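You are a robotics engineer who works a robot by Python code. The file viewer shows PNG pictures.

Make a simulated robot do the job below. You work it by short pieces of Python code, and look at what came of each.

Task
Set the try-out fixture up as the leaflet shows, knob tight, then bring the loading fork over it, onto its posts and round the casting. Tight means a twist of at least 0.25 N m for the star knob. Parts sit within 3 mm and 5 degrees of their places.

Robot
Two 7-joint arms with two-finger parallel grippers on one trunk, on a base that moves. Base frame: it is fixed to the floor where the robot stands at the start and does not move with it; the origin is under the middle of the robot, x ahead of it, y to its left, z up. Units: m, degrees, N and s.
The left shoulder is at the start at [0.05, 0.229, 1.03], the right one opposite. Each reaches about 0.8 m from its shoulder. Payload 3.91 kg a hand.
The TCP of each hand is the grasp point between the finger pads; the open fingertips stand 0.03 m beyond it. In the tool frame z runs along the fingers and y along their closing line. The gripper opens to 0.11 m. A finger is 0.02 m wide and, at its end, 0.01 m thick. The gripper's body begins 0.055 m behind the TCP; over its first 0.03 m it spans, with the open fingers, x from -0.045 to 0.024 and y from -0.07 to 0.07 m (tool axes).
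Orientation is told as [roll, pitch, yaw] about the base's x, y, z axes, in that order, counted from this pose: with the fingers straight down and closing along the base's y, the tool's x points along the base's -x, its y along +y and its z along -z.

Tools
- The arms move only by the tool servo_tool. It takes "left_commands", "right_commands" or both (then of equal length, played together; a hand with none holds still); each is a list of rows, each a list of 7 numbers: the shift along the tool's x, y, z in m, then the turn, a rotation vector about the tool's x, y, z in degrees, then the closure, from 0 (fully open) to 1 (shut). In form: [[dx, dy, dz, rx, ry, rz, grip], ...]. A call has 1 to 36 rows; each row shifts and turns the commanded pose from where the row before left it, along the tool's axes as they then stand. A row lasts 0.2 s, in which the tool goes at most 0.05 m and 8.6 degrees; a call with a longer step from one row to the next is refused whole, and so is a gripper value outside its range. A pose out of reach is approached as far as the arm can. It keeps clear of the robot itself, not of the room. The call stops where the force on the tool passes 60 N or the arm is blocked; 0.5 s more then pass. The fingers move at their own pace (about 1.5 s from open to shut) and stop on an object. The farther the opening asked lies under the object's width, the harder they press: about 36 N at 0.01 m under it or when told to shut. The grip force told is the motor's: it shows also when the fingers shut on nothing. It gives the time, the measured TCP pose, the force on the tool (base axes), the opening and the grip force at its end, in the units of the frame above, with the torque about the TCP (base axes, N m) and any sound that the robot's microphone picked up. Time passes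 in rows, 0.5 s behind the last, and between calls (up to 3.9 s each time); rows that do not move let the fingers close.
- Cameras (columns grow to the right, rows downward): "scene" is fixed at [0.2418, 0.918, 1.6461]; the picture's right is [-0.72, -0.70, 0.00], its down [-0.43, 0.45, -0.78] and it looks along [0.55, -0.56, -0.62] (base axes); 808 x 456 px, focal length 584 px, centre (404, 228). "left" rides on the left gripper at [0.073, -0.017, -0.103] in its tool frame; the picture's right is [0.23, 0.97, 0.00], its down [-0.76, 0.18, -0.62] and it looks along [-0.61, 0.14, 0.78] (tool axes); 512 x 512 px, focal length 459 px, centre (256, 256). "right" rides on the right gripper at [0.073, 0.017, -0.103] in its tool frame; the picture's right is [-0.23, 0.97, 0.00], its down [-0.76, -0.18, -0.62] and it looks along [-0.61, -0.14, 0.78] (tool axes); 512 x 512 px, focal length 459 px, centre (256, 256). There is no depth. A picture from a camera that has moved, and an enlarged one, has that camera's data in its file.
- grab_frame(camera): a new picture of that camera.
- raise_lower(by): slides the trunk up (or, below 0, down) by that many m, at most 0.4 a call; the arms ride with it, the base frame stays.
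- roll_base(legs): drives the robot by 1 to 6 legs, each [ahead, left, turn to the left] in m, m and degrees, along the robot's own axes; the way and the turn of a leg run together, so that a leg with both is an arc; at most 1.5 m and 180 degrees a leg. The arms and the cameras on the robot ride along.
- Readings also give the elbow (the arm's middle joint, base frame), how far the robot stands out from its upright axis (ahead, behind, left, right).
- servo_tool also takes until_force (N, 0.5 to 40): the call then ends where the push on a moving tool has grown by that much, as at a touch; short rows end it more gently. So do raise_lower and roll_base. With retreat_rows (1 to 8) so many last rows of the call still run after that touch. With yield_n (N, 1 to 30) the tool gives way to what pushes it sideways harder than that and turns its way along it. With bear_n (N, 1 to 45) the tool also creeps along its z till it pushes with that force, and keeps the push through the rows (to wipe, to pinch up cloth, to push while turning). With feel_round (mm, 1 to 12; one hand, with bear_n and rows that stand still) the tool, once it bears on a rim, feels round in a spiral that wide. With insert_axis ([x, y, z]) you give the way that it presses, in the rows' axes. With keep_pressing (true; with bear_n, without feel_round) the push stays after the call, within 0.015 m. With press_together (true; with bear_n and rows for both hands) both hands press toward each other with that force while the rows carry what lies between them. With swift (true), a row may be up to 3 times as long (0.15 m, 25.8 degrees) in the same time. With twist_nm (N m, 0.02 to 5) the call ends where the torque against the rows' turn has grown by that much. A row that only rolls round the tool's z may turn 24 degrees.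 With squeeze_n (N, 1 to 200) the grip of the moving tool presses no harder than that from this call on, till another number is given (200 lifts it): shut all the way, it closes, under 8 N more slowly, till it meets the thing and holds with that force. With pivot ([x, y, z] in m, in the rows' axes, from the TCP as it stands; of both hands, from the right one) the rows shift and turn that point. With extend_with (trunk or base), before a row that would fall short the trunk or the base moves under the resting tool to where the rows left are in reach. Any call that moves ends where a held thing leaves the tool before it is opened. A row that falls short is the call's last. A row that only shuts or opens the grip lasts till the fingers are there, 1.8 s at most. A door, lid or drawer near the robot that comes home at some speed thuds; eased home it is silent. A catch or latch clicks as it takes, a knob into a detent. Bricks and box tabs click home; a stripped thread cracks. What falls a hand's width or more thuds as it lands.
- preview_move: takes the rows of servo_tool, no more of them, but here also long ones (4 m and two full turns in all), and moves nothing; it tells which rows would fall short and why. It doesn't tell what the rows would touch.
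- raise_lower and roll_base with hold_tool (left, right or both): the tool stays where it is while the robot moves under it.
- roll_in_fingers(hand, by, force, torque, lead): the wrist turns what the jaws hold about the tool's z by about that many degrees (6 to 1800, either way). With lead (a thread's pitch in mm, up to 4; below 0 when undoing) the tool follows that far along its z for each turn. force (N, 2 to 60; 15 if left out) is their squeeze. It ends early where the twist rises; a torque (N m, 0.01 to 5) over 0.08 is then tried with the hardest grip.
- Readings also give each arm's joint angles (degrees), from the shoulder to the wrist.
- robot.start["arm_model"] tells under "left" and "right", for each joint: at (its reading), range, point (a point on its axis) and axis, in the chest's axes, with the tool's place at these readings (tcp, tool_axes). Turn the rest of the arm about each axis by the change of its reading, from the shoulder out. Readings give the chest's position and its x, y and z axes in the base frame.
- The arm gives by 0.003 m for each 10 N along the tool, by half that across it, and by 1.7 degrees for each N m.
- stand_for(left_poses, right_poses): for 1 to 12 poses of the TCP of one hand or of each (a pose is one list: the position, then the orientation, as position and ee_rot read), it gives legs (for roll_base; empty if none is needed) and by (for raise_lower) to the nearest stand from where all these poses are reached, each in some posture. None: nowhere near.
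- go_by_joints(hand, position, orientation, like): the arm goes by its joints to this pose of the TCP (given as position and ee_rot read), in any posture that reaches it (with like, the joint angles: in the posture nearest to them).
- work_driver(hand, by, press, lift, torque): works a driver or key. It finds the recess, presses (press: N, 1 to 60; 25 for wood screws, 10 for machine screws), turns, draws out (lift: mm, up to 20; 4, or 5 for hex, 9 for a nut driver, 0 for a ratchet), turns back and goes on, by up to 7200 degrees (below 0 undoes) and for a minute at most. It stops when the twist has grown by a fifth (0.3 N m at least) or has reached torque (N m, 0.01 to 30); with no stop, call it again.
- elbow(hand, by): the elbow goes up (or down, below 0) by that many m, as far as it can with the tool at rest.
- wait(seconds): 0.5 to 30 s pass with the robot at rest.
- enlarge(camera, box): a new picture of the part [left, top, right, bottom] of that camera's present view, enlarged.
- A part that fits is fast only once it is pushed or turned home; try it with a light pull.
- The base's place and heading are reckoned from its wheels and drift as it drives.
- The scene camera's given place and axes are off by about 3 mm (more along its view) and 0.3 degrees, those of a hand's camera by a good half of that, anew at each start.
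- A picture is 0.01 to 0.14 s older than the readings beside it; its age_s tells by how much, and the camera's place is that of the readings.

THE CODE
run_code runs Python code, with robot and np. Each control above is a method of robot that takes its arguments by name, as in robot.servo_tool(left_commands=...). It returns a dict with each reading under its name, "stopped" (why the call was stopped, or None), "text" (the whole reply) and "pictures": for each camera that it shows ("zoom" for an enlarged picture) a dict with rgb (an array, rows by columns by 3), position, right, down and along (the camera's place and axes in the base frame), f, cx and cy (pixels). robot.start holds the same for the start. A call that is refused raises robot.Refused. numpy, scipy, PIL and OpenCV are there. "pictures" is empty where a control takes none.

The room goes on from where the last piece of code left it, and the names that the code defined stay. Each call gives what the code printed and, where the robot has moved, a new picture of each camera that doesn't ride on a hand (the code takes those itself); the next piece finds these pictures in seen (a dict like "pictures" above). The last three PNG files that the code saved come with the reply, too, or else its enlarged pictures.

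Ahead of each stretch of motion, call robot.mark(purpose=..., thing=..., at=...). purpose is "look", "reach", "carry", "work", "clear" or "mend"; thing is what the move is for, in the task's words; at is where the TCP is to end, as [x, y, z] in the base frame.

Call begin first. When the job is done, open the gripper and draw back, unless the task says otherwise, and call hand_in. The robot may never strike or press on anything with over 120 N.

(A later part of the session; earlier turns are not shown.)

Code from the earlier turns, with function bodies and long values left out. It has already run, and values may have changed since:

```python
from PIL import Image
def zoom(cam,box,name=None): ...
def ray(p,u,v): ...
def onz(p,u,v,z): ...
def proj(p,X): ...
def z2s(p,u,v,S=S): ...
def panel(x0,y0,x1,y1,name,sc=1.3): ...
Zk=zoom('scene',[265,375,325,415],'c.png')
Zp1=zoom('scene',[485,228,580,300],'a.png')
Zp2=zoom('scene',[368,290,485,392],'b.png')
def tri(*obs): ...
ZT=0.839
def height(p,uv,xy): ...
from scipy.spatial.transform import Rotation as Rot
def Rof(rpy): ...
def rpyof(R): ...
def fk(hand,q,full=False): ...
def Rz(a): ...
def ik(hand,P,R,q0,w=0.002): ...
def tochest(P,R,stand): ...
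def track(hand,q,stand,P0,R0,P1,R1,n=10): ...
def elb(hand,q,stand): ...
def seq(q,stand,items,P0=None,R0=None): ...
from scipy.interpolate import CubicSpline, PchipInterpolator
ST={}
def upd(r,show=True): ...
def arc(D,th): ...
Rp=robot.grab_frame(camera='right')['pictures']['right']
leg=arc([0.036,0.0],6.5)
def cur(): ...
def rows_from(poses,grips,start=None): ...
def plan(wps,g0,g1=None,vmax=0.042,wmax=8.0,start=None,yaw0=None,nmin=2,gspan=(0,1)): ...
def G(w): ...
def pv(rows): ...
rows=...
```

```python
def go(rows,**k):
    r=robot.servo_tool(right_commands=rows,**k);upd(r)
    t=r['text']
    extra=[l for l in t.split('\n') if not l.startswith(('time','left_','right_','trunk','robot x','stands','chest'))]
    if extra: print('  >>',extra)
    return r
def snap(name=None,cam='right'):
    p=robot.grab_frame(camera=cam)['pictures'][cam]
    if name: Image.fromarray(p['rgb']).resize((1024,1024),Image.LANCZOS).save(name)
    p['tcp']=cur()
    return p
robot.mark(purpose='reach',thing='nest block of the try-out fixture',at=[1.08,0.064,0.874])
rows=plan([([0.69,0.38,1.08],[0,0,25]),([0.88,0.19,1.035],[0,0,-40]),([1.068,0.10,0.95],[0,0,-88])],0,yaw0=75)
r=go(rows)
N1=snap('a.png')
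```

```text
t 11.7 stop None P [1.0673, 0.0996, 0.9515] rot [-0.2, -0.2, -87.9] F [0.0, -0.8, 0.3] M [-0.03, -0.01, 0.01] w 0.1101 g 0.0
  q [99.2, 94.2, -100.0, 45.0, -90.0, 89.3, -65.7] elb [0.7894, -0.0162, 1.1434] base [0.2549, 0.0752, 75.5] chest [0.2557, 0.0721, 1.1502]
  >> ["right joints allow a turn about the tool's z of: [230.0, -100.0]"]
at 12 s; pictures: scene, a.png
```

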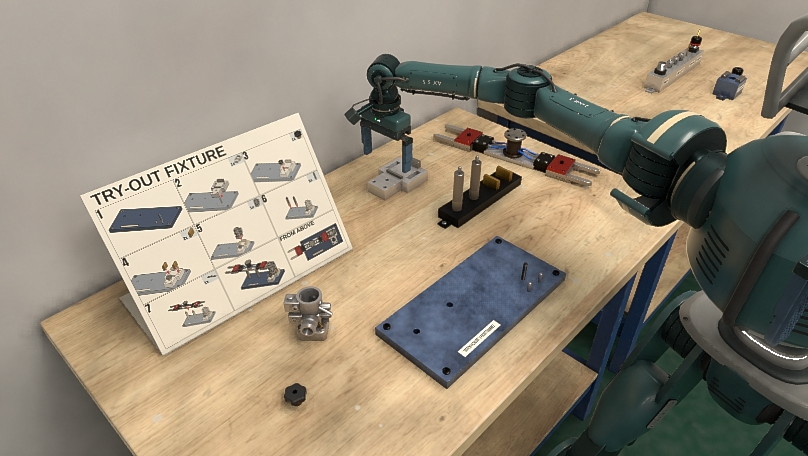

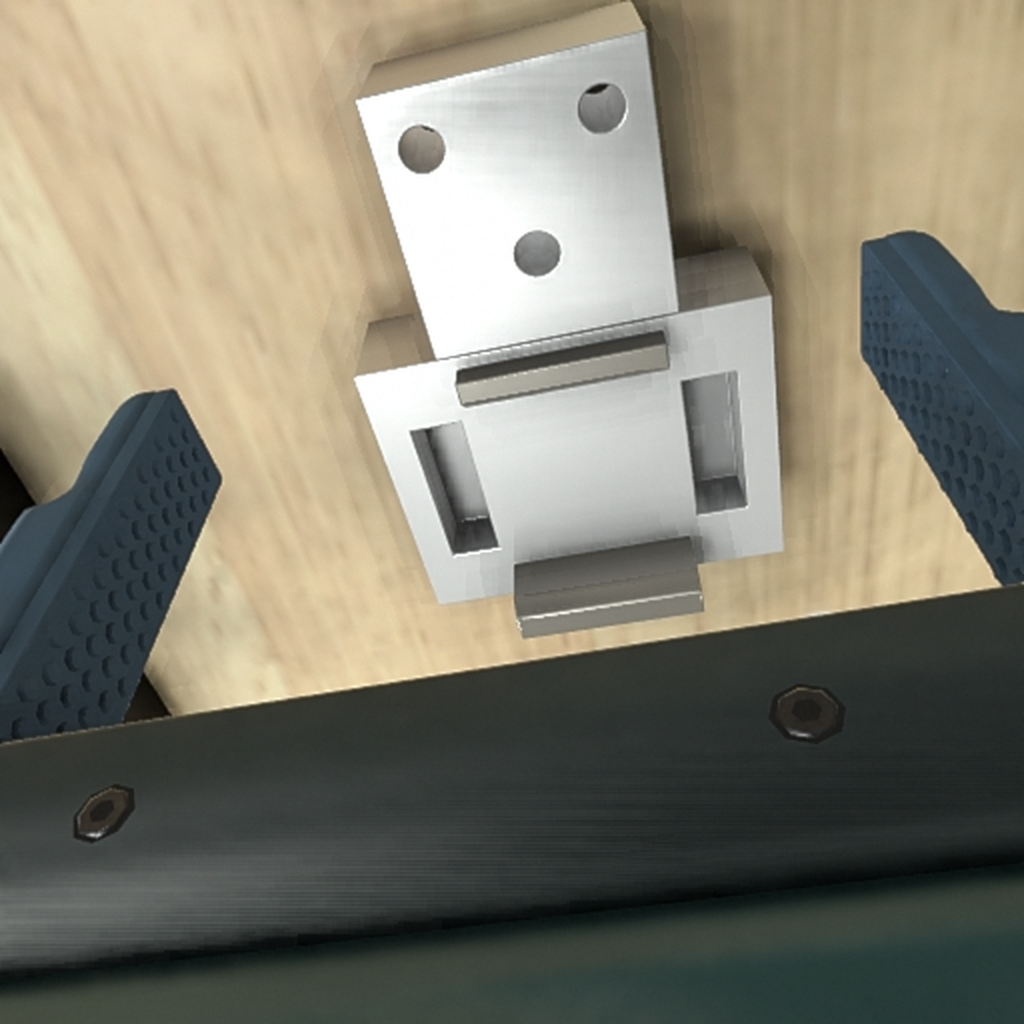

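```python
n1=dict(t1=(356,100),t2=(646,29),t3=(437,359),t4=(678,312),b1=(355,377),b4=(771,294),b3=(783,550),b2=(440,603),h2=(421.5,149),h1=(602,108),h3=(537,253),
 s1a=(410,430),s1b=(461,421),s1c=(498,547),s1d=(453,554),s2a=(681,380),s2b=(737,371),s2c=(747,507),s2d=(698,515))
for k,(u,v) in n1.items(): print(k,onz(N1,u/2,v/2,0.867))
for t,b in [((356,100),(372,65)),((646,29),(630,2)),((355,377),(369,324)),((771,294),(746,246))]:
    B=onz(N1,b[0]/2,b[1]/2,ZT);print(B,height(N1,(t[0]/2,t[1]/2),B)-ZT)
# fingers in the tool frame
def toolcam(p):
    P,R=p['tcp'];q=dict(p);q['position']=R.T@(np.array(p['position'])-P)
    for k in('right','down','along'):q[k]=R.T@np.array(p[k])
    return q
TC=toolcam(N1);print({k:v for k,v in TC.items() if k not in('rgb','tcp')})
for uv in [(176,390),(222,478),(863,242),(862,357)]: print(onz(TC,uv[0]/2,uv[1]/2,0.03))
zoom('right',[160,0,400,190],'a.png');zoom('right',[170,130,410,330],'b.png')
```

```text
t1 [1.0419 0.1323 0.867 ]
t2 [1.0979 0.134  0.867 ]
t3 [1.0436 0.0746 0.867 ]
t4 [1.0992 0.0759 0.867 ]
b1 [1.0236 0.0736 0.867 ]
b4 [1.1196 0.0764 0.867 ]
b3 [1.1214 0.0001 0.867 ]
b2 [ 1.0255 -0.0019  0.867 ]
h2 [1.0519 0.121  0.867 ]
h1 [1.0882 0.1219 0.867 ]
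h3 [1.0707 0.0954 0.867 ]
s1a [1.0324 0.0568 0.867 ]
s1b [1.0452 0.057  0.867 ]
s1c [1.0459 0.0157 0.867 ]
s1d [1.0334 0.0155 0.867 ]
s2a [1.0985 0.0583 0.867 ]
s2b [1.1114 0.0583 0.867 ]
s2c [1.1124 0.0169 0.867 ]
s2d [1.0997 0.0166 0.867 ]
[1.0415 0.1323 0.839 ] 0.027041120989145018
[1.0977 0.1337 0.839 ] 0.02709746917340472
[1.0232 0.0729 0.839 ] 0.026793648069898035
[1.1195 0.0757 0.839 ] 0.02687963767592283
{'position': array([ 0.0738,  0.0162, -0.1031]), 'right': array([-0.2264,  0.974 , -0.0001]), 'down': array([-0.7622, -0.1772, -0.6226]), 'along': array([-0.6064, -0.141 ,  0.7825]), 'f': 458.7, 'cx': 256.0, 'cy': 256.0, 'age_s': 0.052}
[ 0.0089 -0.0568  0.03  ]
[-0.0099 -0.0569  0.03  ]
[0.0092 0.0553 0.03  ]
[-0.0108  0.0552  0.03  ]
at 12 s; pictures: a.png, b.png
```

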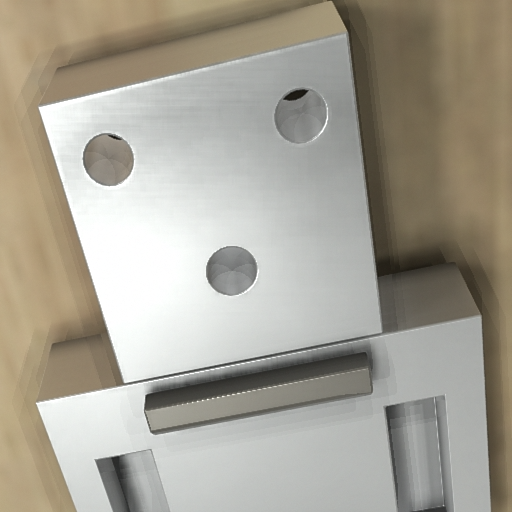

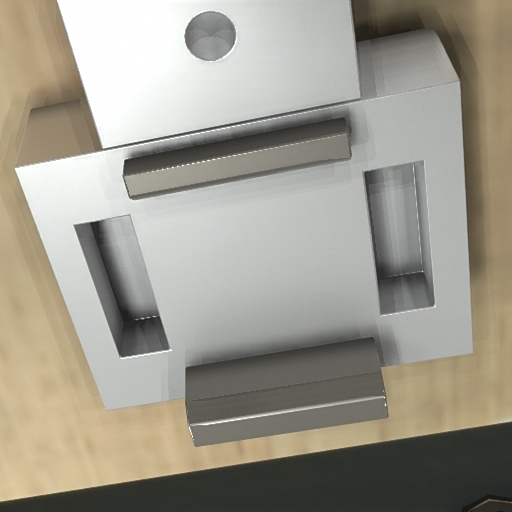

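```python
rows=plan([([1.0728,0.060,0.915],[0,0,-88.5]),([1.0728,0.055,0.874],[0,0,-88.5])],0,vmax=0.025)
r=go(rows)
N2=snap('a.png')
print(robot.grab_frame(camera='right').keys())
print({k:v for k,v in toolcam(N2).items() if k not in('rgb','tcp')})
```

```text
t 13.4 stop None P [1.072, 0.0561, 0.8735] rot [0.3, 0.2, -88.3] F [0.0, -0.1, 0.9] M [0.04, -0.01, 0.0] w 0.1101 g 0.0
  q [90.7, 94.0, -116.7, 39.6, -69.3, 73.4, -73.6] elb [0.7921, -0.0165, 1.1392] base [0.2549, 0.0752, 75.5] chest [0.256, 0.0726, 1.1506]
  >> ["right joints allow a turn about the tool's z of: [240.0, -100.0]"]
dict_keys(['stopped', 'text', 'taken', 'pictures'])
{'position': array([ 0.0723,  0.0162, -0.1027]), 'right': array([-0.2277,  0.9737, -0.0002]), 'down': array([-0.7608, -0.178 , -0.6241]), 'along': array([-0.6077, -0.142 ,  0.7814]), 'f': 458.7, 'cx': 256.0, 'cy': 256.0, 'age_s': 0.046}
at 13 s; pictures: scene, a.png
```

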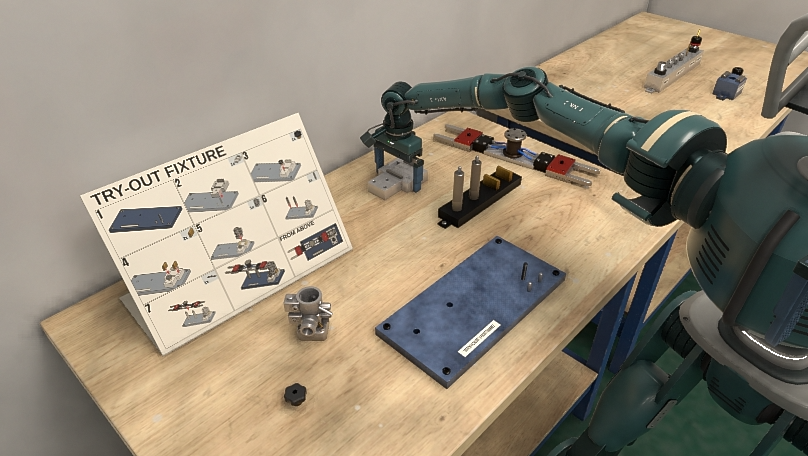

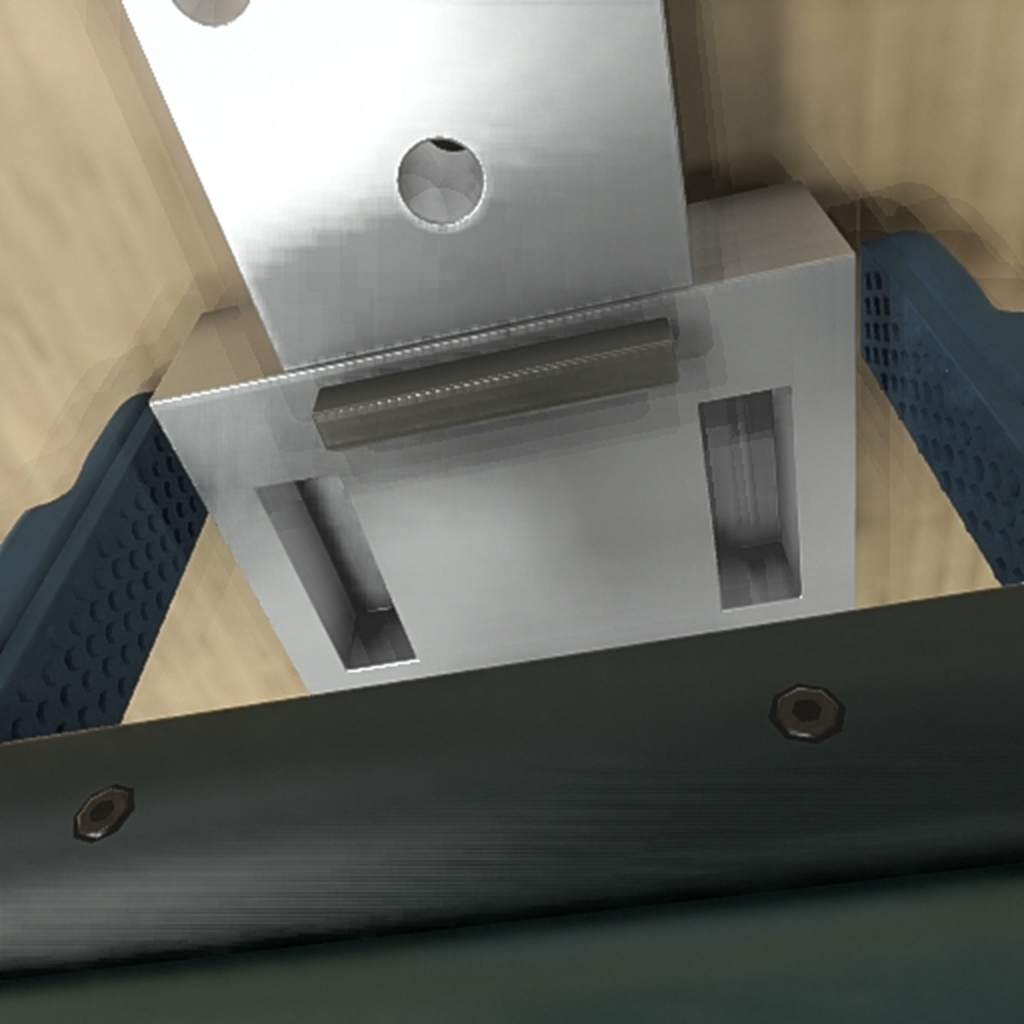

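```python
n2=dict(b1=(150,403),b4=(855,252),t3=(286,370),t4=(692,283),h3=(442,183),s1a=(257,488),s1c=(419,659),s1d=(347,671),s2a=(698,404),s2b=(792,386),s2c=(803,596),s2d=(722,610))
for k,(u,v) in n2.items(): print(k,onz(N2,u/2,v/2,0.867),*tri((N1,n1[k][0]/2,n1[k][1]/2),(N2,u/2,v/2)))
r=go([[0,0,0,0,0,0,1]])
N3=snap()
robot.mark(purpose='carry',thing='nest block of the try-out fixture',at=[0.693,0.16,0.893])
rows=plan([([1.068,0.058,0.915],[0,0,-88.5]),([1.02,0.10,0.99],[0,0,-80]),([0.93,0.14,1.04],[0,0,-50]),([0.85,0.14,1.04],[0,0,-20])],1,vmax=0.035)
pv(rows)
```

```text
b1 [1.0234 0.0726 0.867 ] [1.0234 0.0729 0.8668] [0.45 0.45]
b4 [1.1188 0.0753 0.867 ] [1.1218 0.0706 0.8566] [0.32 0.32]
t3 [1.0437 0.0737 0.867 ] [1.0432 0.0734 0.8655] [0.37 0.37]
t4 [1.0986 0.0753 0.867 ] [1.101  0.0657 0.8475] [0.08 0.08]
h3 [1.0705 0.0939 0.867 ] [1.0699 0.0919 0.8595] [0.52 0.52]
s1a [1.0325 0.0556 0.867 ] [1.0322 0.0558 0.8664] [0.49 0.49]
s1c [1.0464 0.0148 0.867 ] [1.0463 0.0155 0.8673] [0.43 0.43]
s1d [1.0332 0.0144 0.867 ] [1.0342 0.0171 0.8693] [0.32 0.32]
s2a [1.098  0.0571 0.867 ] [1.0965 0.0682 0.8835] [0.54 0.54]
s2b [1.1109 0.0574 0.867 ] [1.1121 0.0548 0.8622] [0.49 0.49]
s2c [1.1121 0.0166 0.867 ] [1.1121 0.0176 0.8679] [0.2 0.2]
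s2d [1.0989 0.016  0.867 ] [1.099  0.0189 0.8697] [0.45 0.45]
t 14.4 stop None P [1.072, 0.0561, 0.8735] rot [0.3, 0.2, -88.8] F [-1.1, -0.6, 2.1] M [-0.27, 0.26, -0.01] w 0.096 g 35.5
  q [90.6, 94.0, -116.6, 39.7, -69.3, 73.4, -73.1] elb [0.7921, -0.0165, 1.1392] base [0.2549, 0.0752, 75.5] chest [0.2559, 0.0726, 1.1505]
  >> ["right joints allow a turn about the tool's z of: [240.0, -100.0]"]
14 every row is in reach
at 14 s; pictures: scene
```

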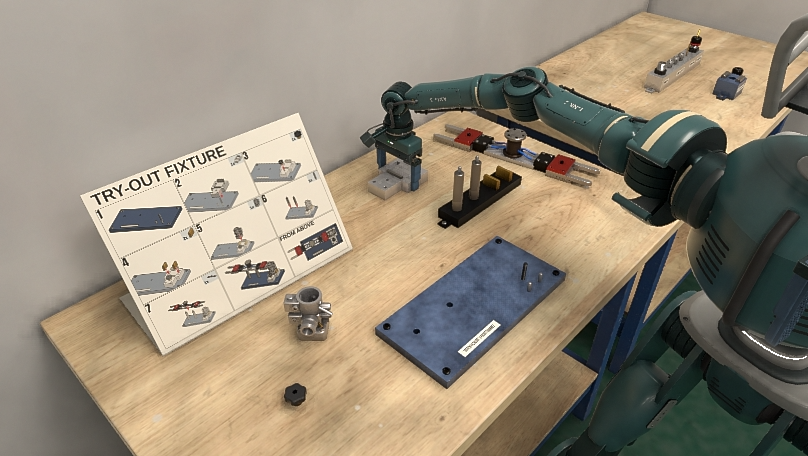

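```python
zoom('right',[0,0,512,512])
GN=dict(P=cur()[0],rot=ST['right_ee_rot'])
rows=plan([([1.068,0.058,0.915],[0,0,-88.5]),([1.02,0.10,0.995],[0,0,-78]),([0.92,0.14,1.035],[0,0,-42]),([0.785,0.115,1.0],[0,0,15])],1,vmax=0.035,yaw0=-88)
t=pv(rows)
if 'every row' in t:
    r=go(rows)
    N4=snap('a.png')
```

```text
18 every row is in reach
t 18.4 stop None P [0.7844, 0.1117, 0.9993] rot [0.2, 0.1, 15.1] F [0.5, -0.2, -8.2] M [-0.01, 0.01, -0.02] w 0.0959 g 36.0
  q [84.8, 129.2, -78.2, 128.5, -82.4, 93.9, -119.6] elb [0.6883, -0.1739, 1.1648] base [0.2549, 0.0752, 75.5] chest [0.2572, 0.0723, 1.1466]
  >> ["right joints allow a turn about the tool's z of: [290.0, -50.0]"]
at 18 s; pictures: scene, a.png
```

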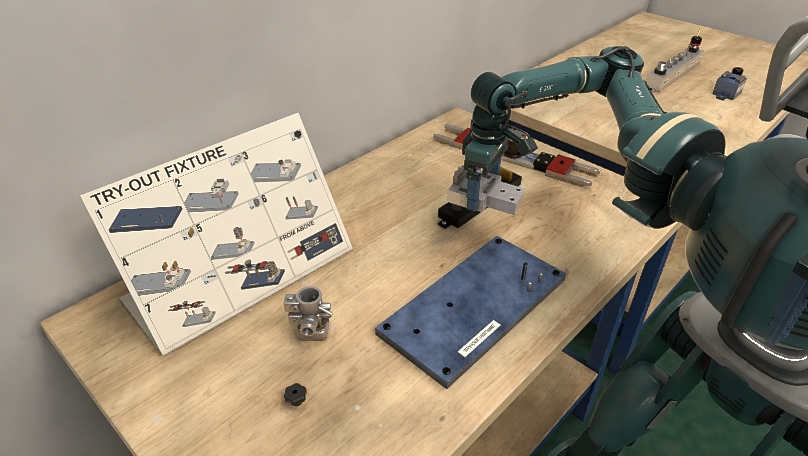

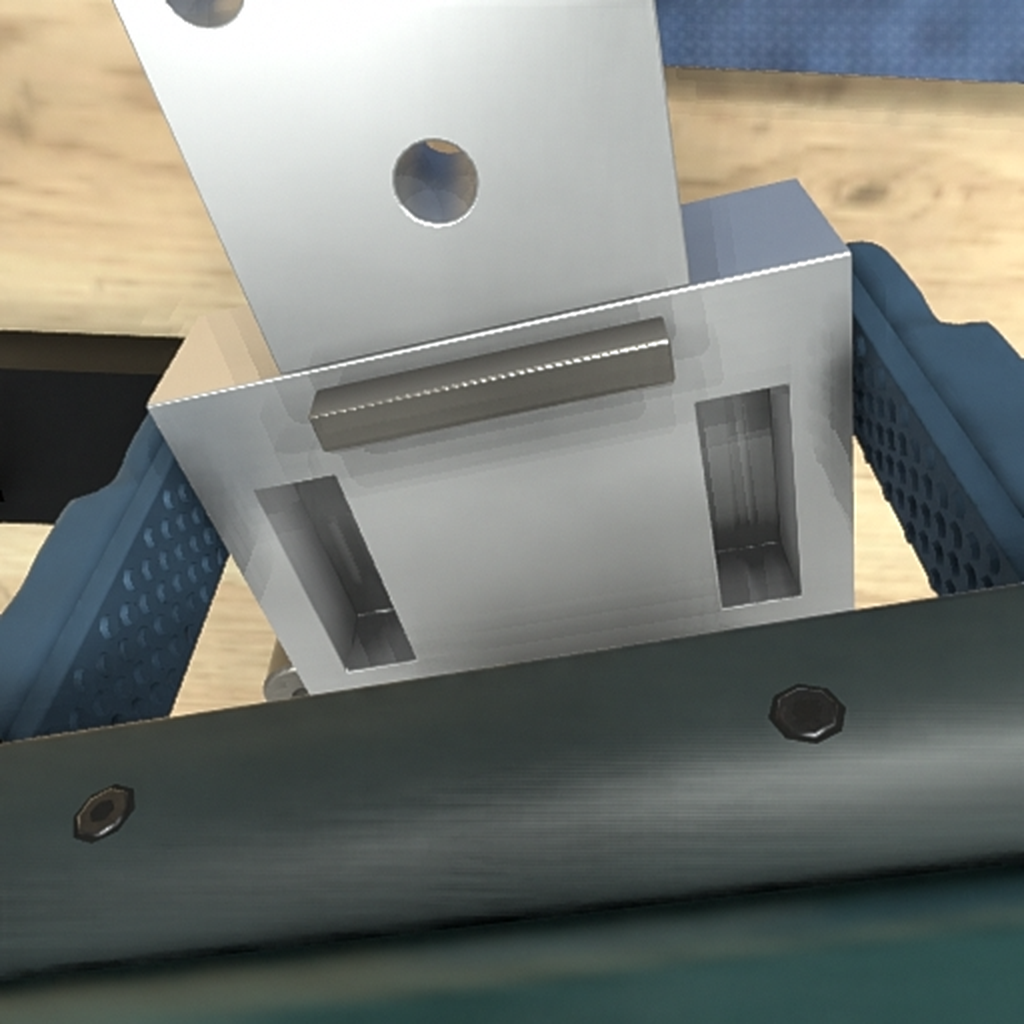

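```python
leg=arc([0.162-0.255,0.251-0.075],-15.5);print(leg)
r=upd(robot.roll_base(legs=[leg]))
N5=snap('a.png')
Zs=zoom('scene',[465,190,585,305],'b.png')
```

```text
[0.12807098309375978, 0.15318410794351012, -15.5]
t 20.5 stop None P [0.6872, 0.145, 0.9993] rot [0.2, 0.1, -0.5] F [0.6, 0.1, -7.2] M [0.01, 0.0, -0.03] w 0.0959 g 35.7
  q [84.7, 129.2, -78.1, 128.4, -82.4, 94.0, -119.5] elb [0.5201, -0.1052, 1.1679] base [0.1639, 0.2473, 60.3] chest [0.1682, 0.2464, 1.1453]
at 20 s; pictures: scene, a.png, b.png
```

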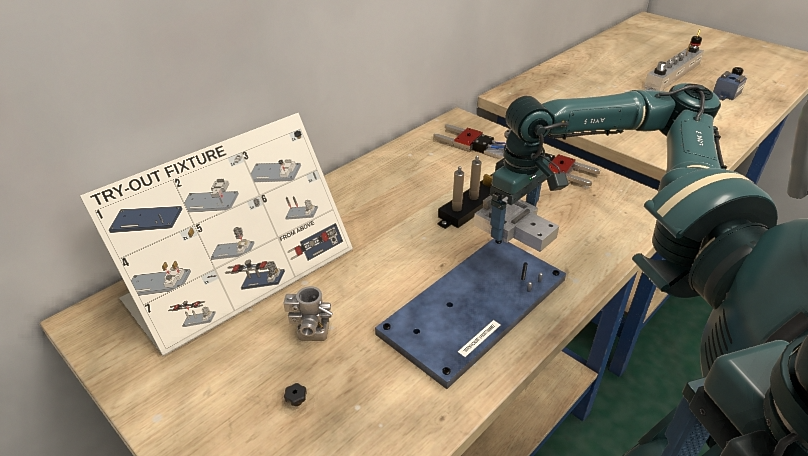

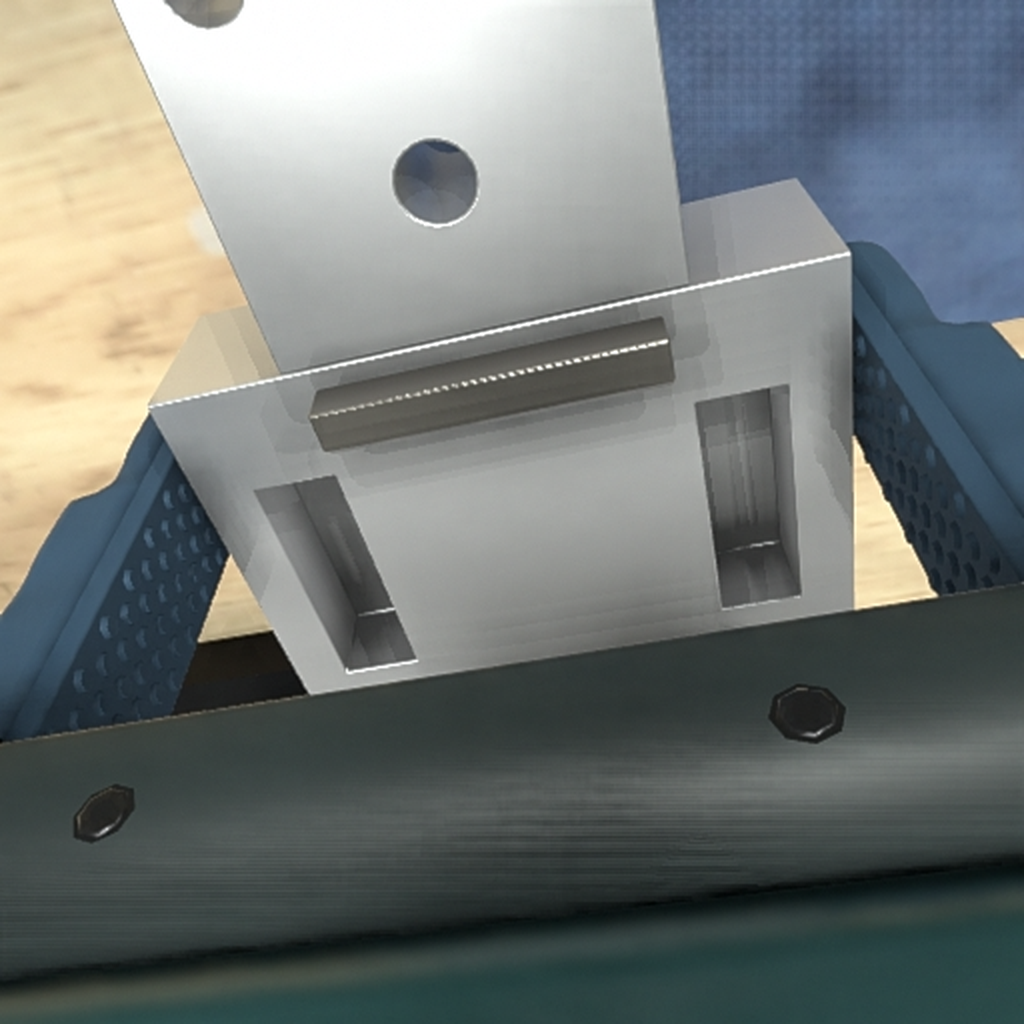

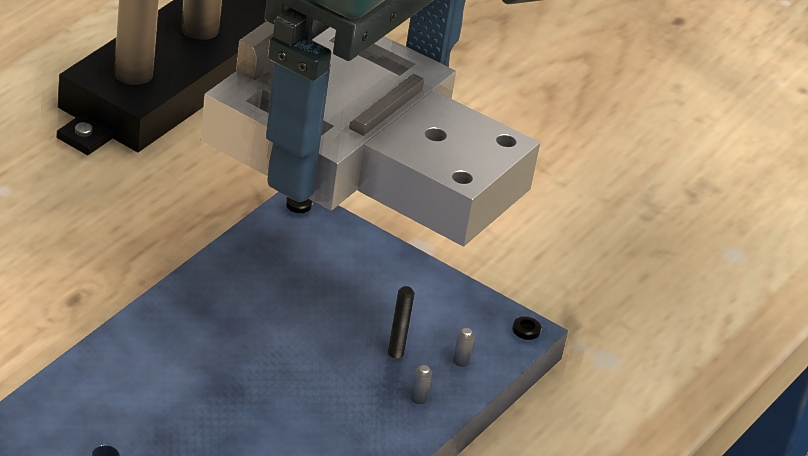

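```python
zt=0.8665+ST['right_position'][2]-GN['P'][2]
Hs=[onz(Zs,*uv,zt) for uv in [(435.5,134),(506.5,141),(462,177)]];print(np.array(Hs))
Cs=[onz(Zs,*uv,zt) for uv in [(470,200),(540.5,142),(204,94),(336,166),(456,69)]];print(np.array(Cs))
Ps=[onz(Zp1,360,225.5,0.8988),onz(Zp1,457,289,0.8777),onz(Zp1,389,348.5,0.8777)];print(np.array(Ps))
print([onz(Zp1,*uv,0.8587) for uv in [(344,323),(450,335),(382.5,395)]])
print(np.array(Ps)-np.array(Hs))
def ang(a,b): d=np.array(b)-np.array(a);return np.degrees(np.arctan2(d[1],d[0]))
print(ang(Hs[1],Hs[2]),ang(Ps[1],Ps[2]),ang(Cs[3],Cs[2]),ang(Cs[4],Cs[3]),ang(Cs[1],Cs[0]))
print(onz(N5,1000/2,320/2,0.859))
```

```text
[[0.6554 0.1554 0.9923]
 [0.6292 0.1372 0.9923]
 [0.629  0.1733 0.9923]]
[[0.6174 0.1844 0.9923]
 [0.6177 0.127  0.9923]
 [0.7506 0.2053 0.9923]
 [0.6742 0.2061 0.9923]
 [0.6771 0.1066 0.9923]]
[[0.6541 0.1595 0.8988]
 [0.6279 0.1415 0.8777]
 [0.6278 0.1777 0.8777]]
[array([0.6538, 0.1596, 0.8587]), array([0.6273, 0.1413, 0.8587]), array([0.6271, 0.1776, 0.8587])]
[[-0.0013  0.0042 -0.0935]
 [-0.0013  0.0044 -0.1146]
 [-0.0013  0.0044 -0.1146]]
90.24682418327016 90.17093817719085 -0.5739063581381864 91.66525514344949 90.27184658729685
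[0.7663 0.2717 0.859 ]
at 20 s; pictures: none, as the robot has not moved
```

```python
P,R=cur();e=ST['right_ee_rot']
tgt=np.array([P[0]-0.0013,P[1]+0.0043,0.9375])
r=go(plan([(tgt,[0.2,0.1,-0.55])],1,vmax=0.025))
Zs=zoom('scene',[490,225,575,300],'b.png')
zt=0.8665+ST['right_position'][2]-GN['P'][2]
print(zt,proj(Zs,[[p[0],p[1],zt] for p in Ps]))
```

```text
t 21.7 stop None P [0.6874, 0.1488, 0.9398] rot [0.1, 0.1, -0.5] F [0.7, -0.6, -8.3] M [0.01, -0.02, 0.02] w 0.0959 g 35.8
  q [83.6, 128.3, -90.4, 128.9, -90.2, 83.2, -118.7] elb [0.525, -0.102, 1.1643] base [0.1637, 0.2477, 60.2] chest [0.1665, 0.2467, 1.1458]
  >> ["right joints allow a turn about the tool's z of: [290.0, -50.0]"]
0.9328 [[375.9825 152.4653]
 [480.9745 163.808 ]
 [414.101  220.25  ]]
at 22 s; pictures: scene, b.png
```

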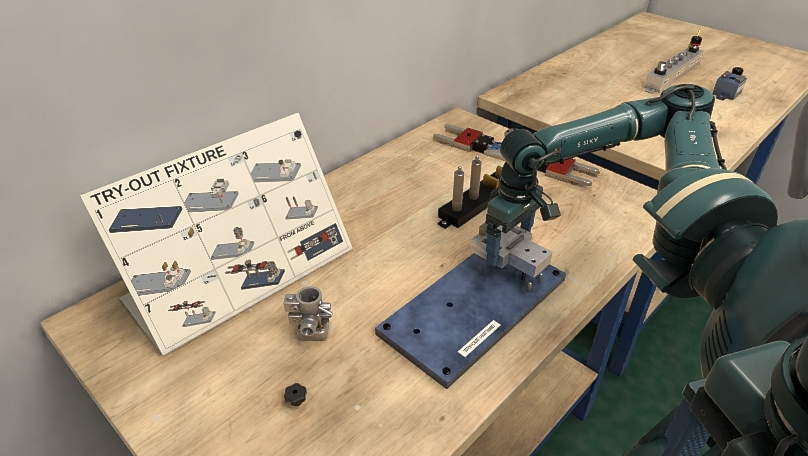

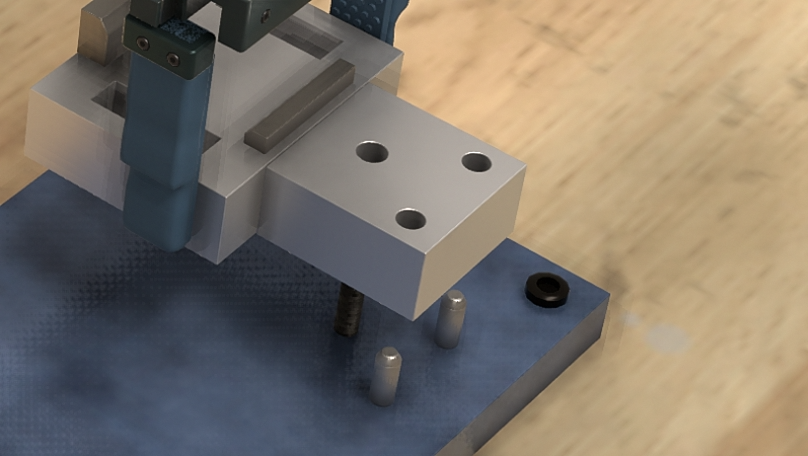

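```python
Hs=np.array([onz(Zs,*uv,zt) for uv in [(372,151.5),(476.5,161.5),(410.5,218.5)]]);print(np.array(Ps)-Hs)
print('dz +1mm ->',onz(Zs,372,151.5,zt+0.001)-Hs[0])
N6=snap('a.png')
print('hole d',np.linalg.norm(onz(N2,398/2,185/2,0.867)-onz(N2,486/2,180/2,0.867)),'stud d',np.linalg.norm(onz(Zp1,347,225,0.8988)-onz(Zp1,374,227,0.8988)),'dowel',np.linalg.norm(onz(Zp1,370,392,0.8588)-onz(Zp1,396,395,0.8588)))
print(N6['position'],toolcam(N6)['position'])
```

```text
[[-0.0011 -0.0005 -0.034 ]
 [-0.0016 -0.     -0.0551]
 [-0.0012 -0.0001 -0.0551]]
dz +1mm -> [-0.0006  0.0011  0.001 ]
hole d 0.010465978558692069 stud d 0.008044009033819443 dowel 0.007735189106041474
[0.6141 0.1653 1.0442] [ 0.0736  0.016  -0.1042]
at 22 s; pictures: a.png
```

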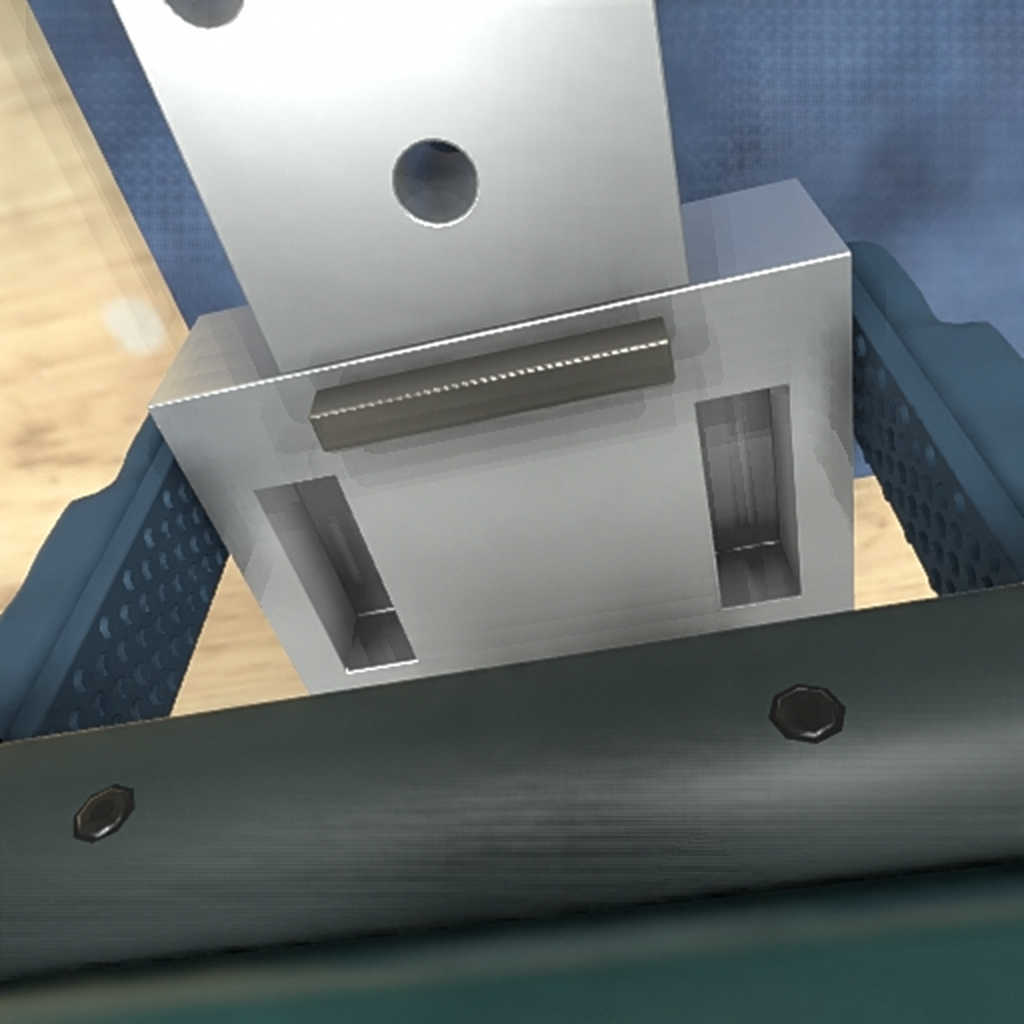

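```python
ztop=N6['position'][2]-(N3['position'][2]-0.867)
h=onz(N6,218,91.5,ztop);print(ztop,h)
for uv in [(33,0),(190,328),(862,478)]: print(onz(N6,uv[0]/2,uv[1]/2,0.8595)-h)
print(N2['position'],N3['position'])
```

```text
0.9333 [0.6485 0.1479 0.9333]
[-0.025  -0.0721 -0.0738]
[ 0.0407 -0.0736 -0.0738]
[ 0.1181  0.0711 -0.0738]
[1.0855 0.1285 0.9765] [1.0853 0.1289 0.9779]
at 22 s; pictures: none, as the robot has not moved
```

```python
f=lambda u,v,z=ztop:onz(N6,u/2,v/2,z)
print('nest shoulder',ang(f(148,406),f(850,252)),'tab sides',ang(f(112,0),f(281,373)),ang(f(654,0),f(688,285)),'body sides',ang(f(148,406),f(311,694)),ang(f(850,252),f(853,608)))
print('plate edge',ang(f(33,0,0.8595),f(190,328,0.8595)))
Cs=[onz(Zs,*uv,zt) for uv in [(426,254),(526.5,167),(31,90),(224,194),(403,51),(268,165)]]
print(ang(Cs[1],Cs[0]),ang(Cs[3],Cs[2]),ang(Cs[4],Cs[3]),ang(Cs[0],Cs[5]))
print('plate',ang(onz(Zp1,618.5,288,0.8587),onz(Zp1,180,48,0.8587)),ang(onz(Zp1,618.5,288,0.8587),onz(Zp2,498,411,0.8587)))
zoom('right',[0,0,170,200],'a.png')
```

```text
nest shoulder 89.97586985186213 tab sides 0.03574266810435206 -0.5085941876169375 body sides -0.16482049201628424 -0.18001603546955236
plate edge -1.3030519578279653
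90.42572441771928 1.684460494602809 90.30582736741817 -0.32570306216740524
plate -0.024766739981427362 90.12264514496385
at 22 s; pictures: a.png
```

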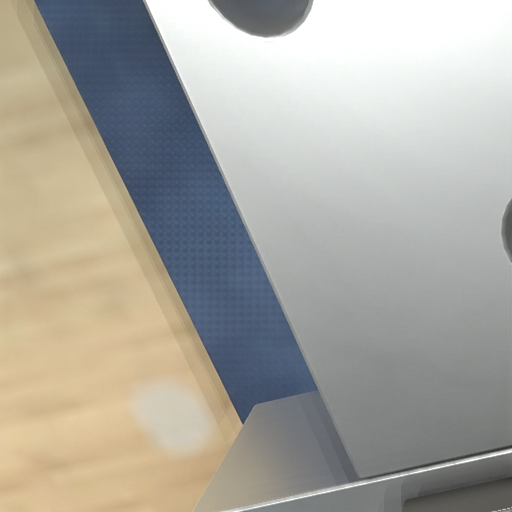

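```python
def rel(steps,g,start=None):
    """steps: list of (dx,dy,dz[,dyaw]) in base axes, cumulative one after the other"""
    P,R=start or cur();poses=[];p=P.copy();Rr=R.copy()
    for s in steps:
        p=p+np.array(s[:3]);Rr=(Rz(s[3]) if len(s)>3 else np.eye(3))@Rr;poses.append((p.copy(),Rr.copy()))
    return rows_from(poses,g if hasattr(g,'__len__') else [g]*len(steps),(P,R))
steps=[(-0.0011,-0.0004,-0.002,-0.7)]+[(0,0,-0.002)]*4+[(0,0,-0.004)]*8+[(0,0,-0.002)]*4
r=go(rel(steps,1),until_force=10)
Zs=zoom('scene',[480,235,575,310],'b.png')
```

```text
t 25.6 stop stopped in row 17 (right hand): the force on the tool changed by as much as was asked; the commanded pose now lies on the row's line, as far along as the tool got P [0.6852, 0.1483, 0.8932] rot [0.0, 0.1, -1.0] F [3.1, 0.6, -6.6] M [0.03, -0.06, -0.01] w 0.0959 g 35.3
  q [83.2, 126.6, -100.5, 128.1, -96.7, 74.9, -116.7] elb [0.5333, -0.098, 1.1633] base [0.1637, 0.2477, 60.2] chest [0.1675, 0.2471, 1.148]
  >> ["right joints allow a turn about the tool's z of: [290.0, -50.0]", "stopped in row 17 (right hand): the force on the tool changed by as much as was asked; the commanded pose now lies on the row's line, as far along as the tool got"]
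at 26 s; pictures: scene, b.png
```

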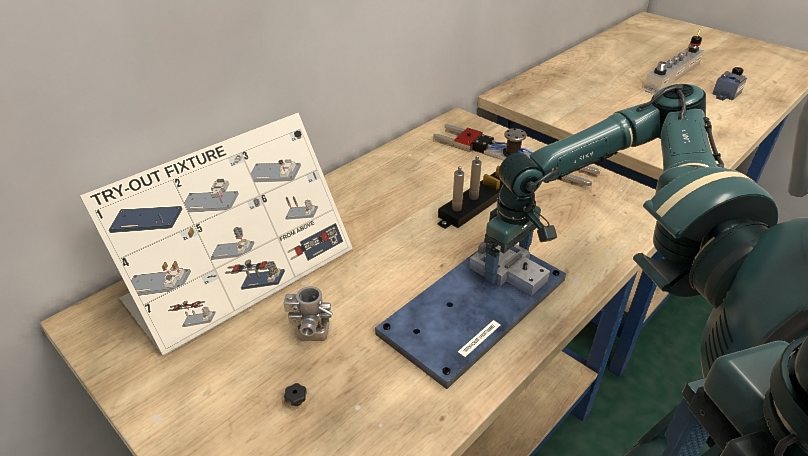

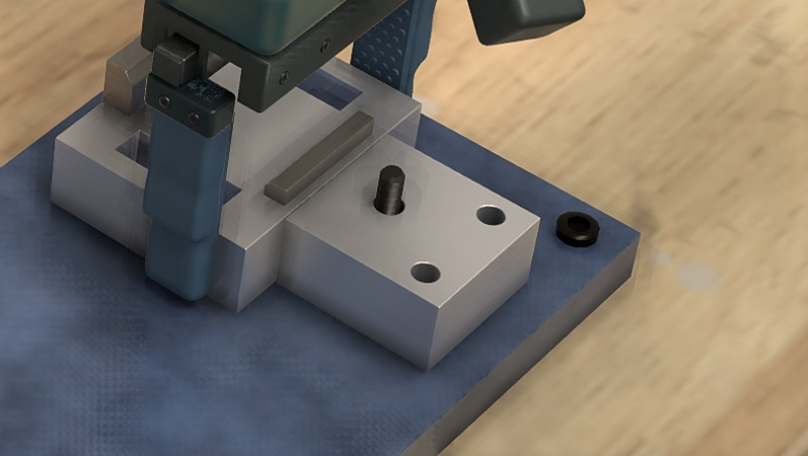

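```python
N7=snap()
SEAT=dict(P=cur()[0],rot=ST['right_ee_rot'])
kc=onz(Zk,404,191,0.864)
for uv in [(428,94),(528,153),(513,250),(380,303),(282,243),(303,152)]:
    X=onz(Zk,*uv,0.864);print(round(ang(kc,X),1),np.linalg.norm(X-kc).round(4))
robot.mark(purpose='clear',thing='nest block of the try-out fixture',at=[0.685,0.148,0.96])
r=go([[0,0,0,0,0,0,0]])
N8=snap('a.png')
```

```text
-49.4 0.0163
-114.8 0.0176
-166.3 0.0191
132.2 0.0183
72.8 0.0178
20.9 0.0165
t 26.2 stop None P [0.6825, 0.1489, 0.8932] rot [0.1, 0.1, -0.9] F [0.8, 0.0, 0.2] M [0.03, 0.0, -0.01] w 0.1098 g 0.2
  q [83.2, 126.6, -100.6, 128.3, -96.7, 74.7, -116.7] elb [0.5326, -0.1005, 1.1664] base [0.1637, 0.2477, 60.2] chest [0.166, 0.2468, 1.1482]
  >> ["right joints allow a turn about the tool's z of: [290.0, -50.0]"]
at 26 s; pictures: scene, a.png
```

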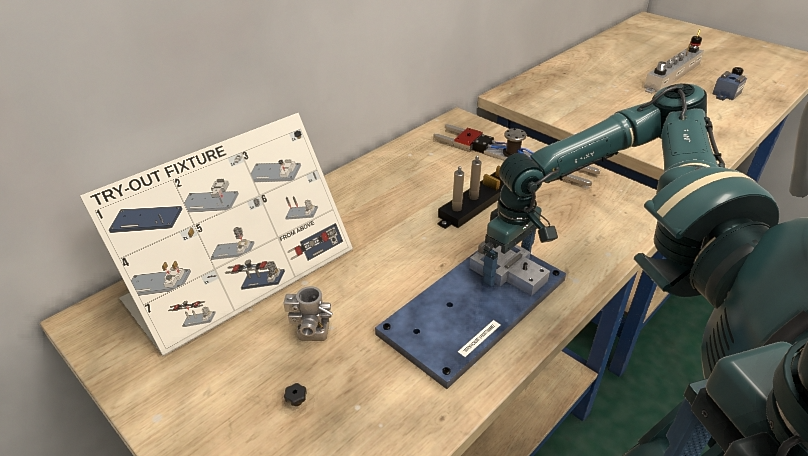

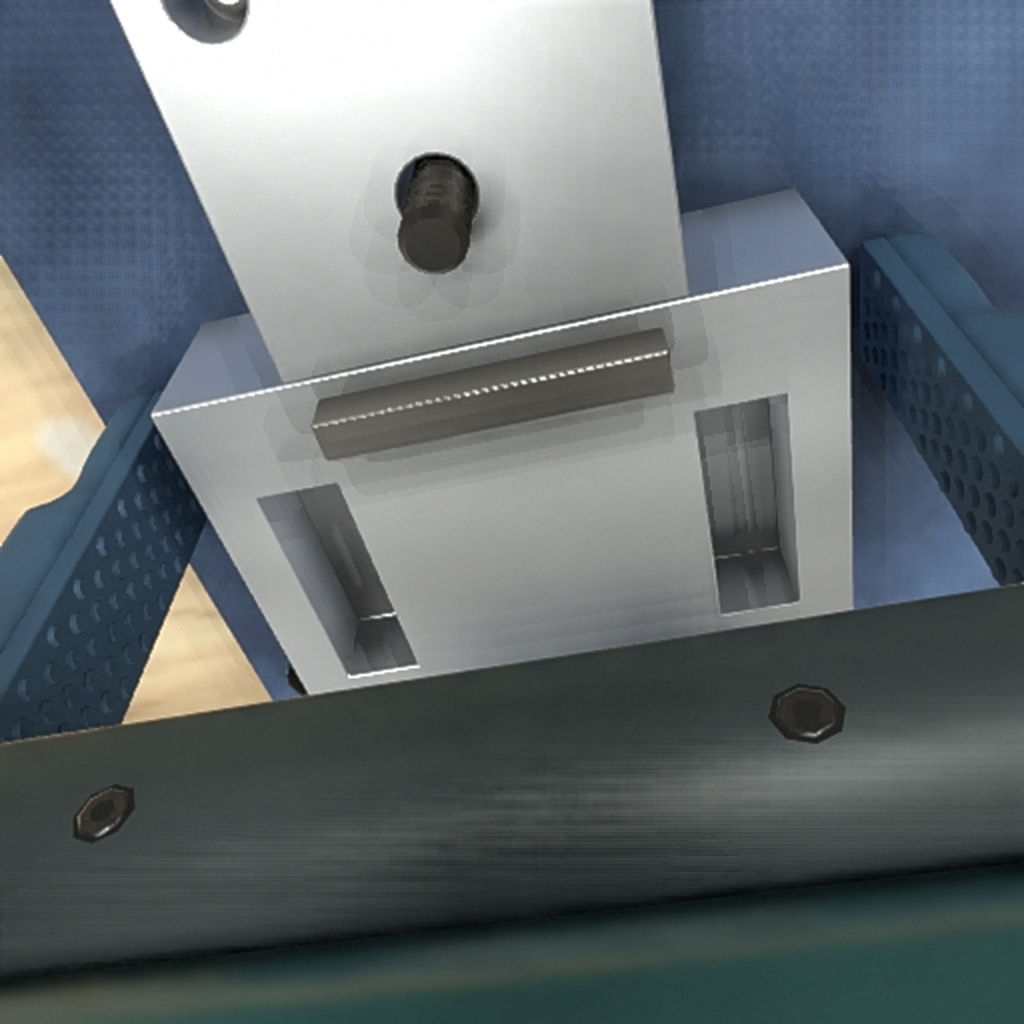

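```python
print('stud top',onz(N8,433/2,243/2,0.8995))
robot.mark(purpose='reach',thing='star knob',at=[0.761,0.619,0.88])
P,R=cur()
rows=plan([([P[0],P[1]+0.002,0.945],[0,0,-0.9]),([0.70,0.25,0.985],[0,0,2]),([0.735,0.52,0.97],[0,0,9]),([0.75,0.615,0.925],[0,0,11.6])],0,G(0.055),gspan=(0.35,0.9))
t=pv(rows)
if 'every row' in t:
    r=go(rows)
    K1=snap('a.png')
```

```text
stud top [0.6475 0.1482 0.8995]
15 every row is in reach
t 29.7 stop None P [0.7528, 0.6134, 0.9255] rot [0.0, -0.1, 11.1] F [0.0, -0.2, 0.1] M [-0.03, -0.02, 0.02] w 0.0548 g 0.0
  q [83.4, 34.4, -82.3, 50.1, -96.7, 89.4, -115.6] elb [0.6598, 0.3274, 1.1211] base [0.1637, 0.2476, 60.2] chest [0.1659, 0.2468, 1.1484]
  >> ["right joints allow a turn about the tool's z of: [290.0, -50.0]"]
at 30 s; pictures: scene, a.png
```

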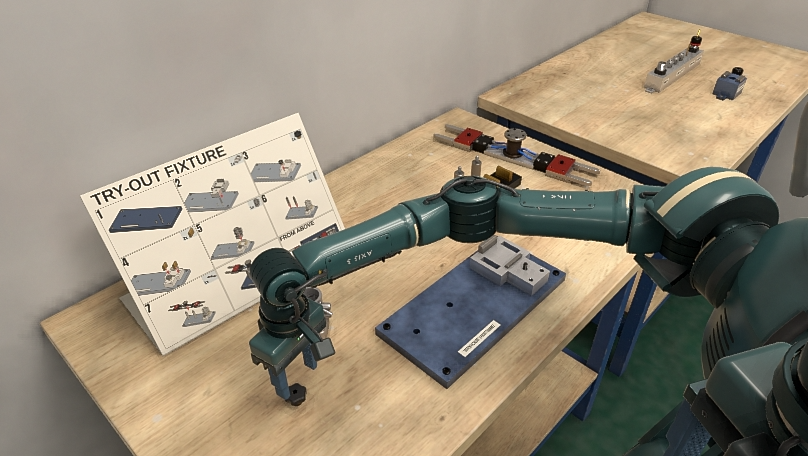

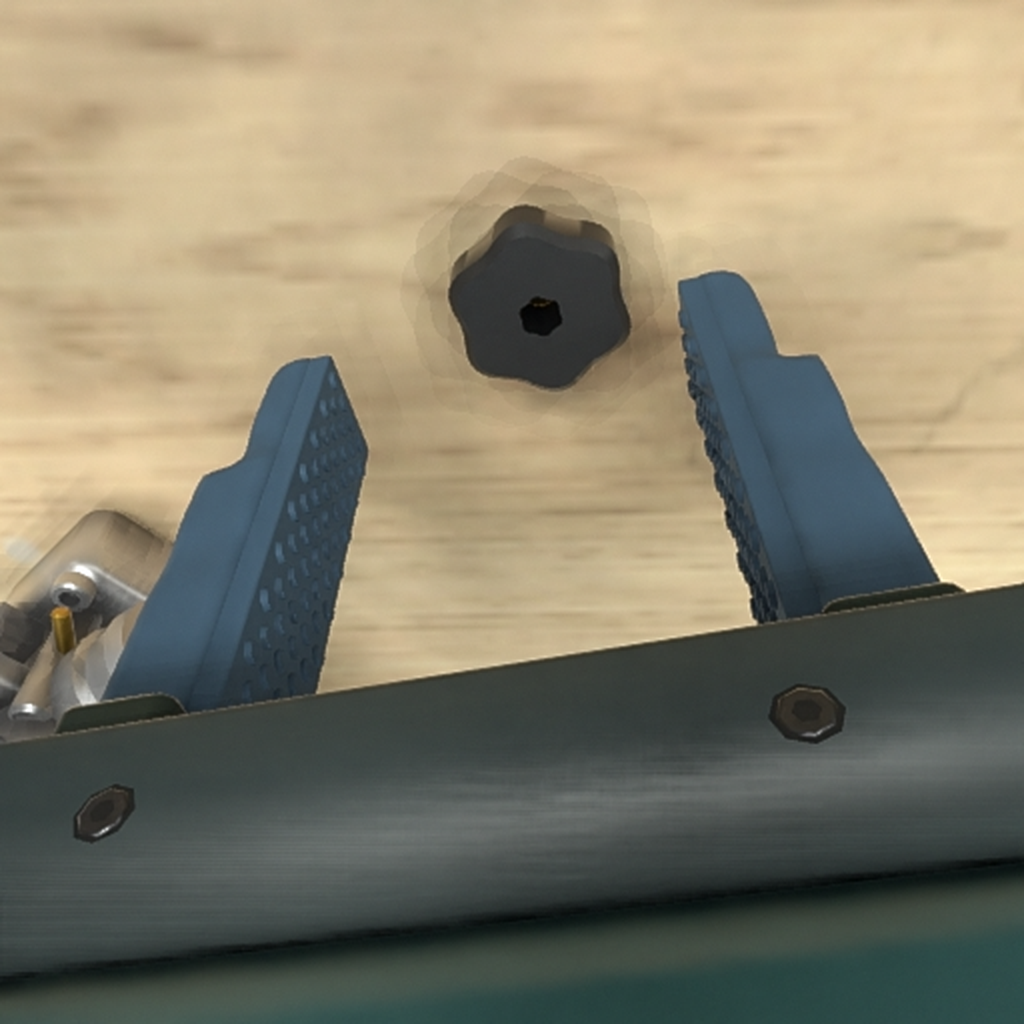

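```python
ZK1=zoom('right',[205,80,335,210],'a.png')
Zs=zoom('scene',[255,345,340,415],'b.png')
ZC1=zoom('right',[0,240,130,370],'c.png')
```

```text
at 30 s; pictures: a.png, b.png, c.png
```

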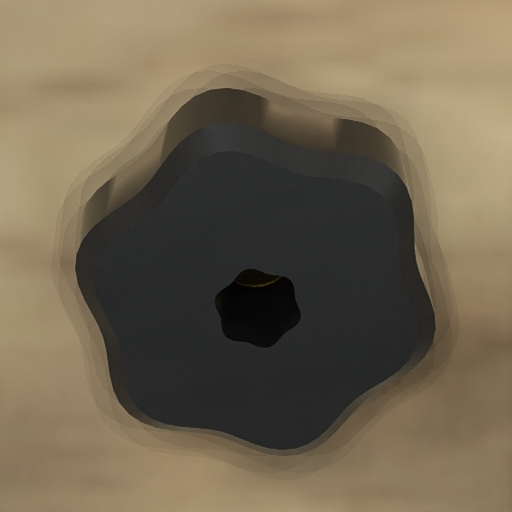

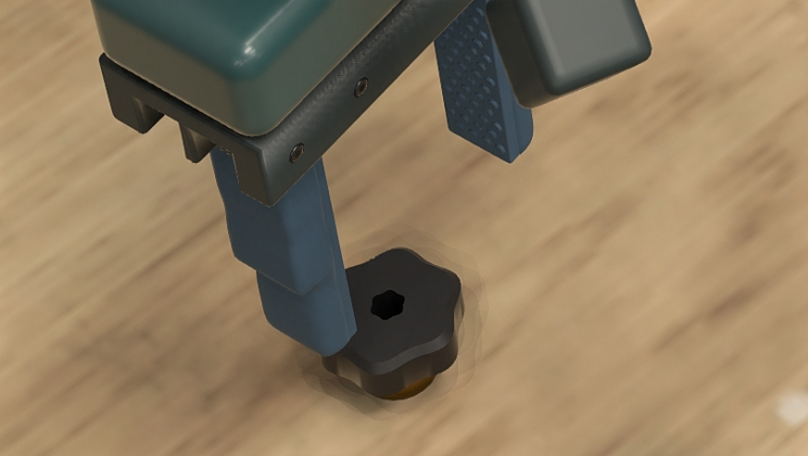

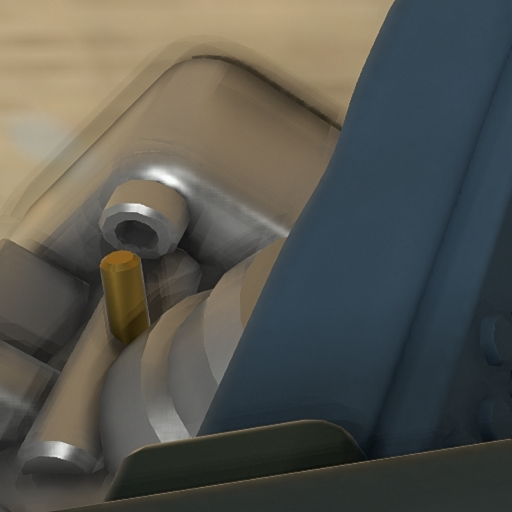

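```python
ztip=K1['position'][2]-0.133
offs=[]
for s,h in [((448,128),(368,452)),((511,163),(330,356))]:
    a=onz(Zs,*s,ztip-0.0005);b=onz(K1,h[0]/2,h[1]/2,ztip);offs.append(b-a);print(a,b,b-a)
def shifted(p,off): q=dict(p);q['position']=np.array(p['position'])+off;return q
Zs2=shifted(Zs,np.mean(offs,0))
X,res=tri((Zs2,387.5,305),(ZK1,258,308.5));print(X,res)
for z in [X[2],0.866]:
    c=onz(ZK1,258,308.5,z);print(c)
    for uv in [(218,125),(404,180),(433,335),(293,448),(131,418),(77,255)]:
        Y=onz(ZK1,*uv,z-0.002);print(round(ang(c,Y),1),np.linalg.norm((Y-c)[:2]).round(4))
Y=onz(ZK1,218,125,X[2]-0.002);print('head bottom',height(ZK1,(216,89),Y))
print(K1['position'],toolcam(K1)['position'])
```

```text
[0.7698 0.6022 0.8956] [0.7694 0.5879 0.8961] [-0.0004 -0.0142  0.0005]
[0.7505 0.5981 0.8956] [0.7502 0.5843 0.8961] [-0.0003 -0.0139  0.0005]
[0.7592 0.6193 0.866 ] [0.31 0.31]
[0.7595 0.6194 0.866 ]
-169.2 0.0182
130.1 0.0185
75.6 0.0182
11.5 0.0176
-45.8 0.0187
-106.9 0.0184
[0.7595 0.6194 0.866 ]
-169.2 0.0182
130.1 0.0185
75.6 0.0182
11.5 0.0176
-45.8 0.0187
-106.9 0.0184
head bottom 0.8546906043504341
[0.6777 0.6163 1.0291] [ 0.073   0.0173 -0.1037]
at 30 s; pictures: none, as the robot has not moved
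```

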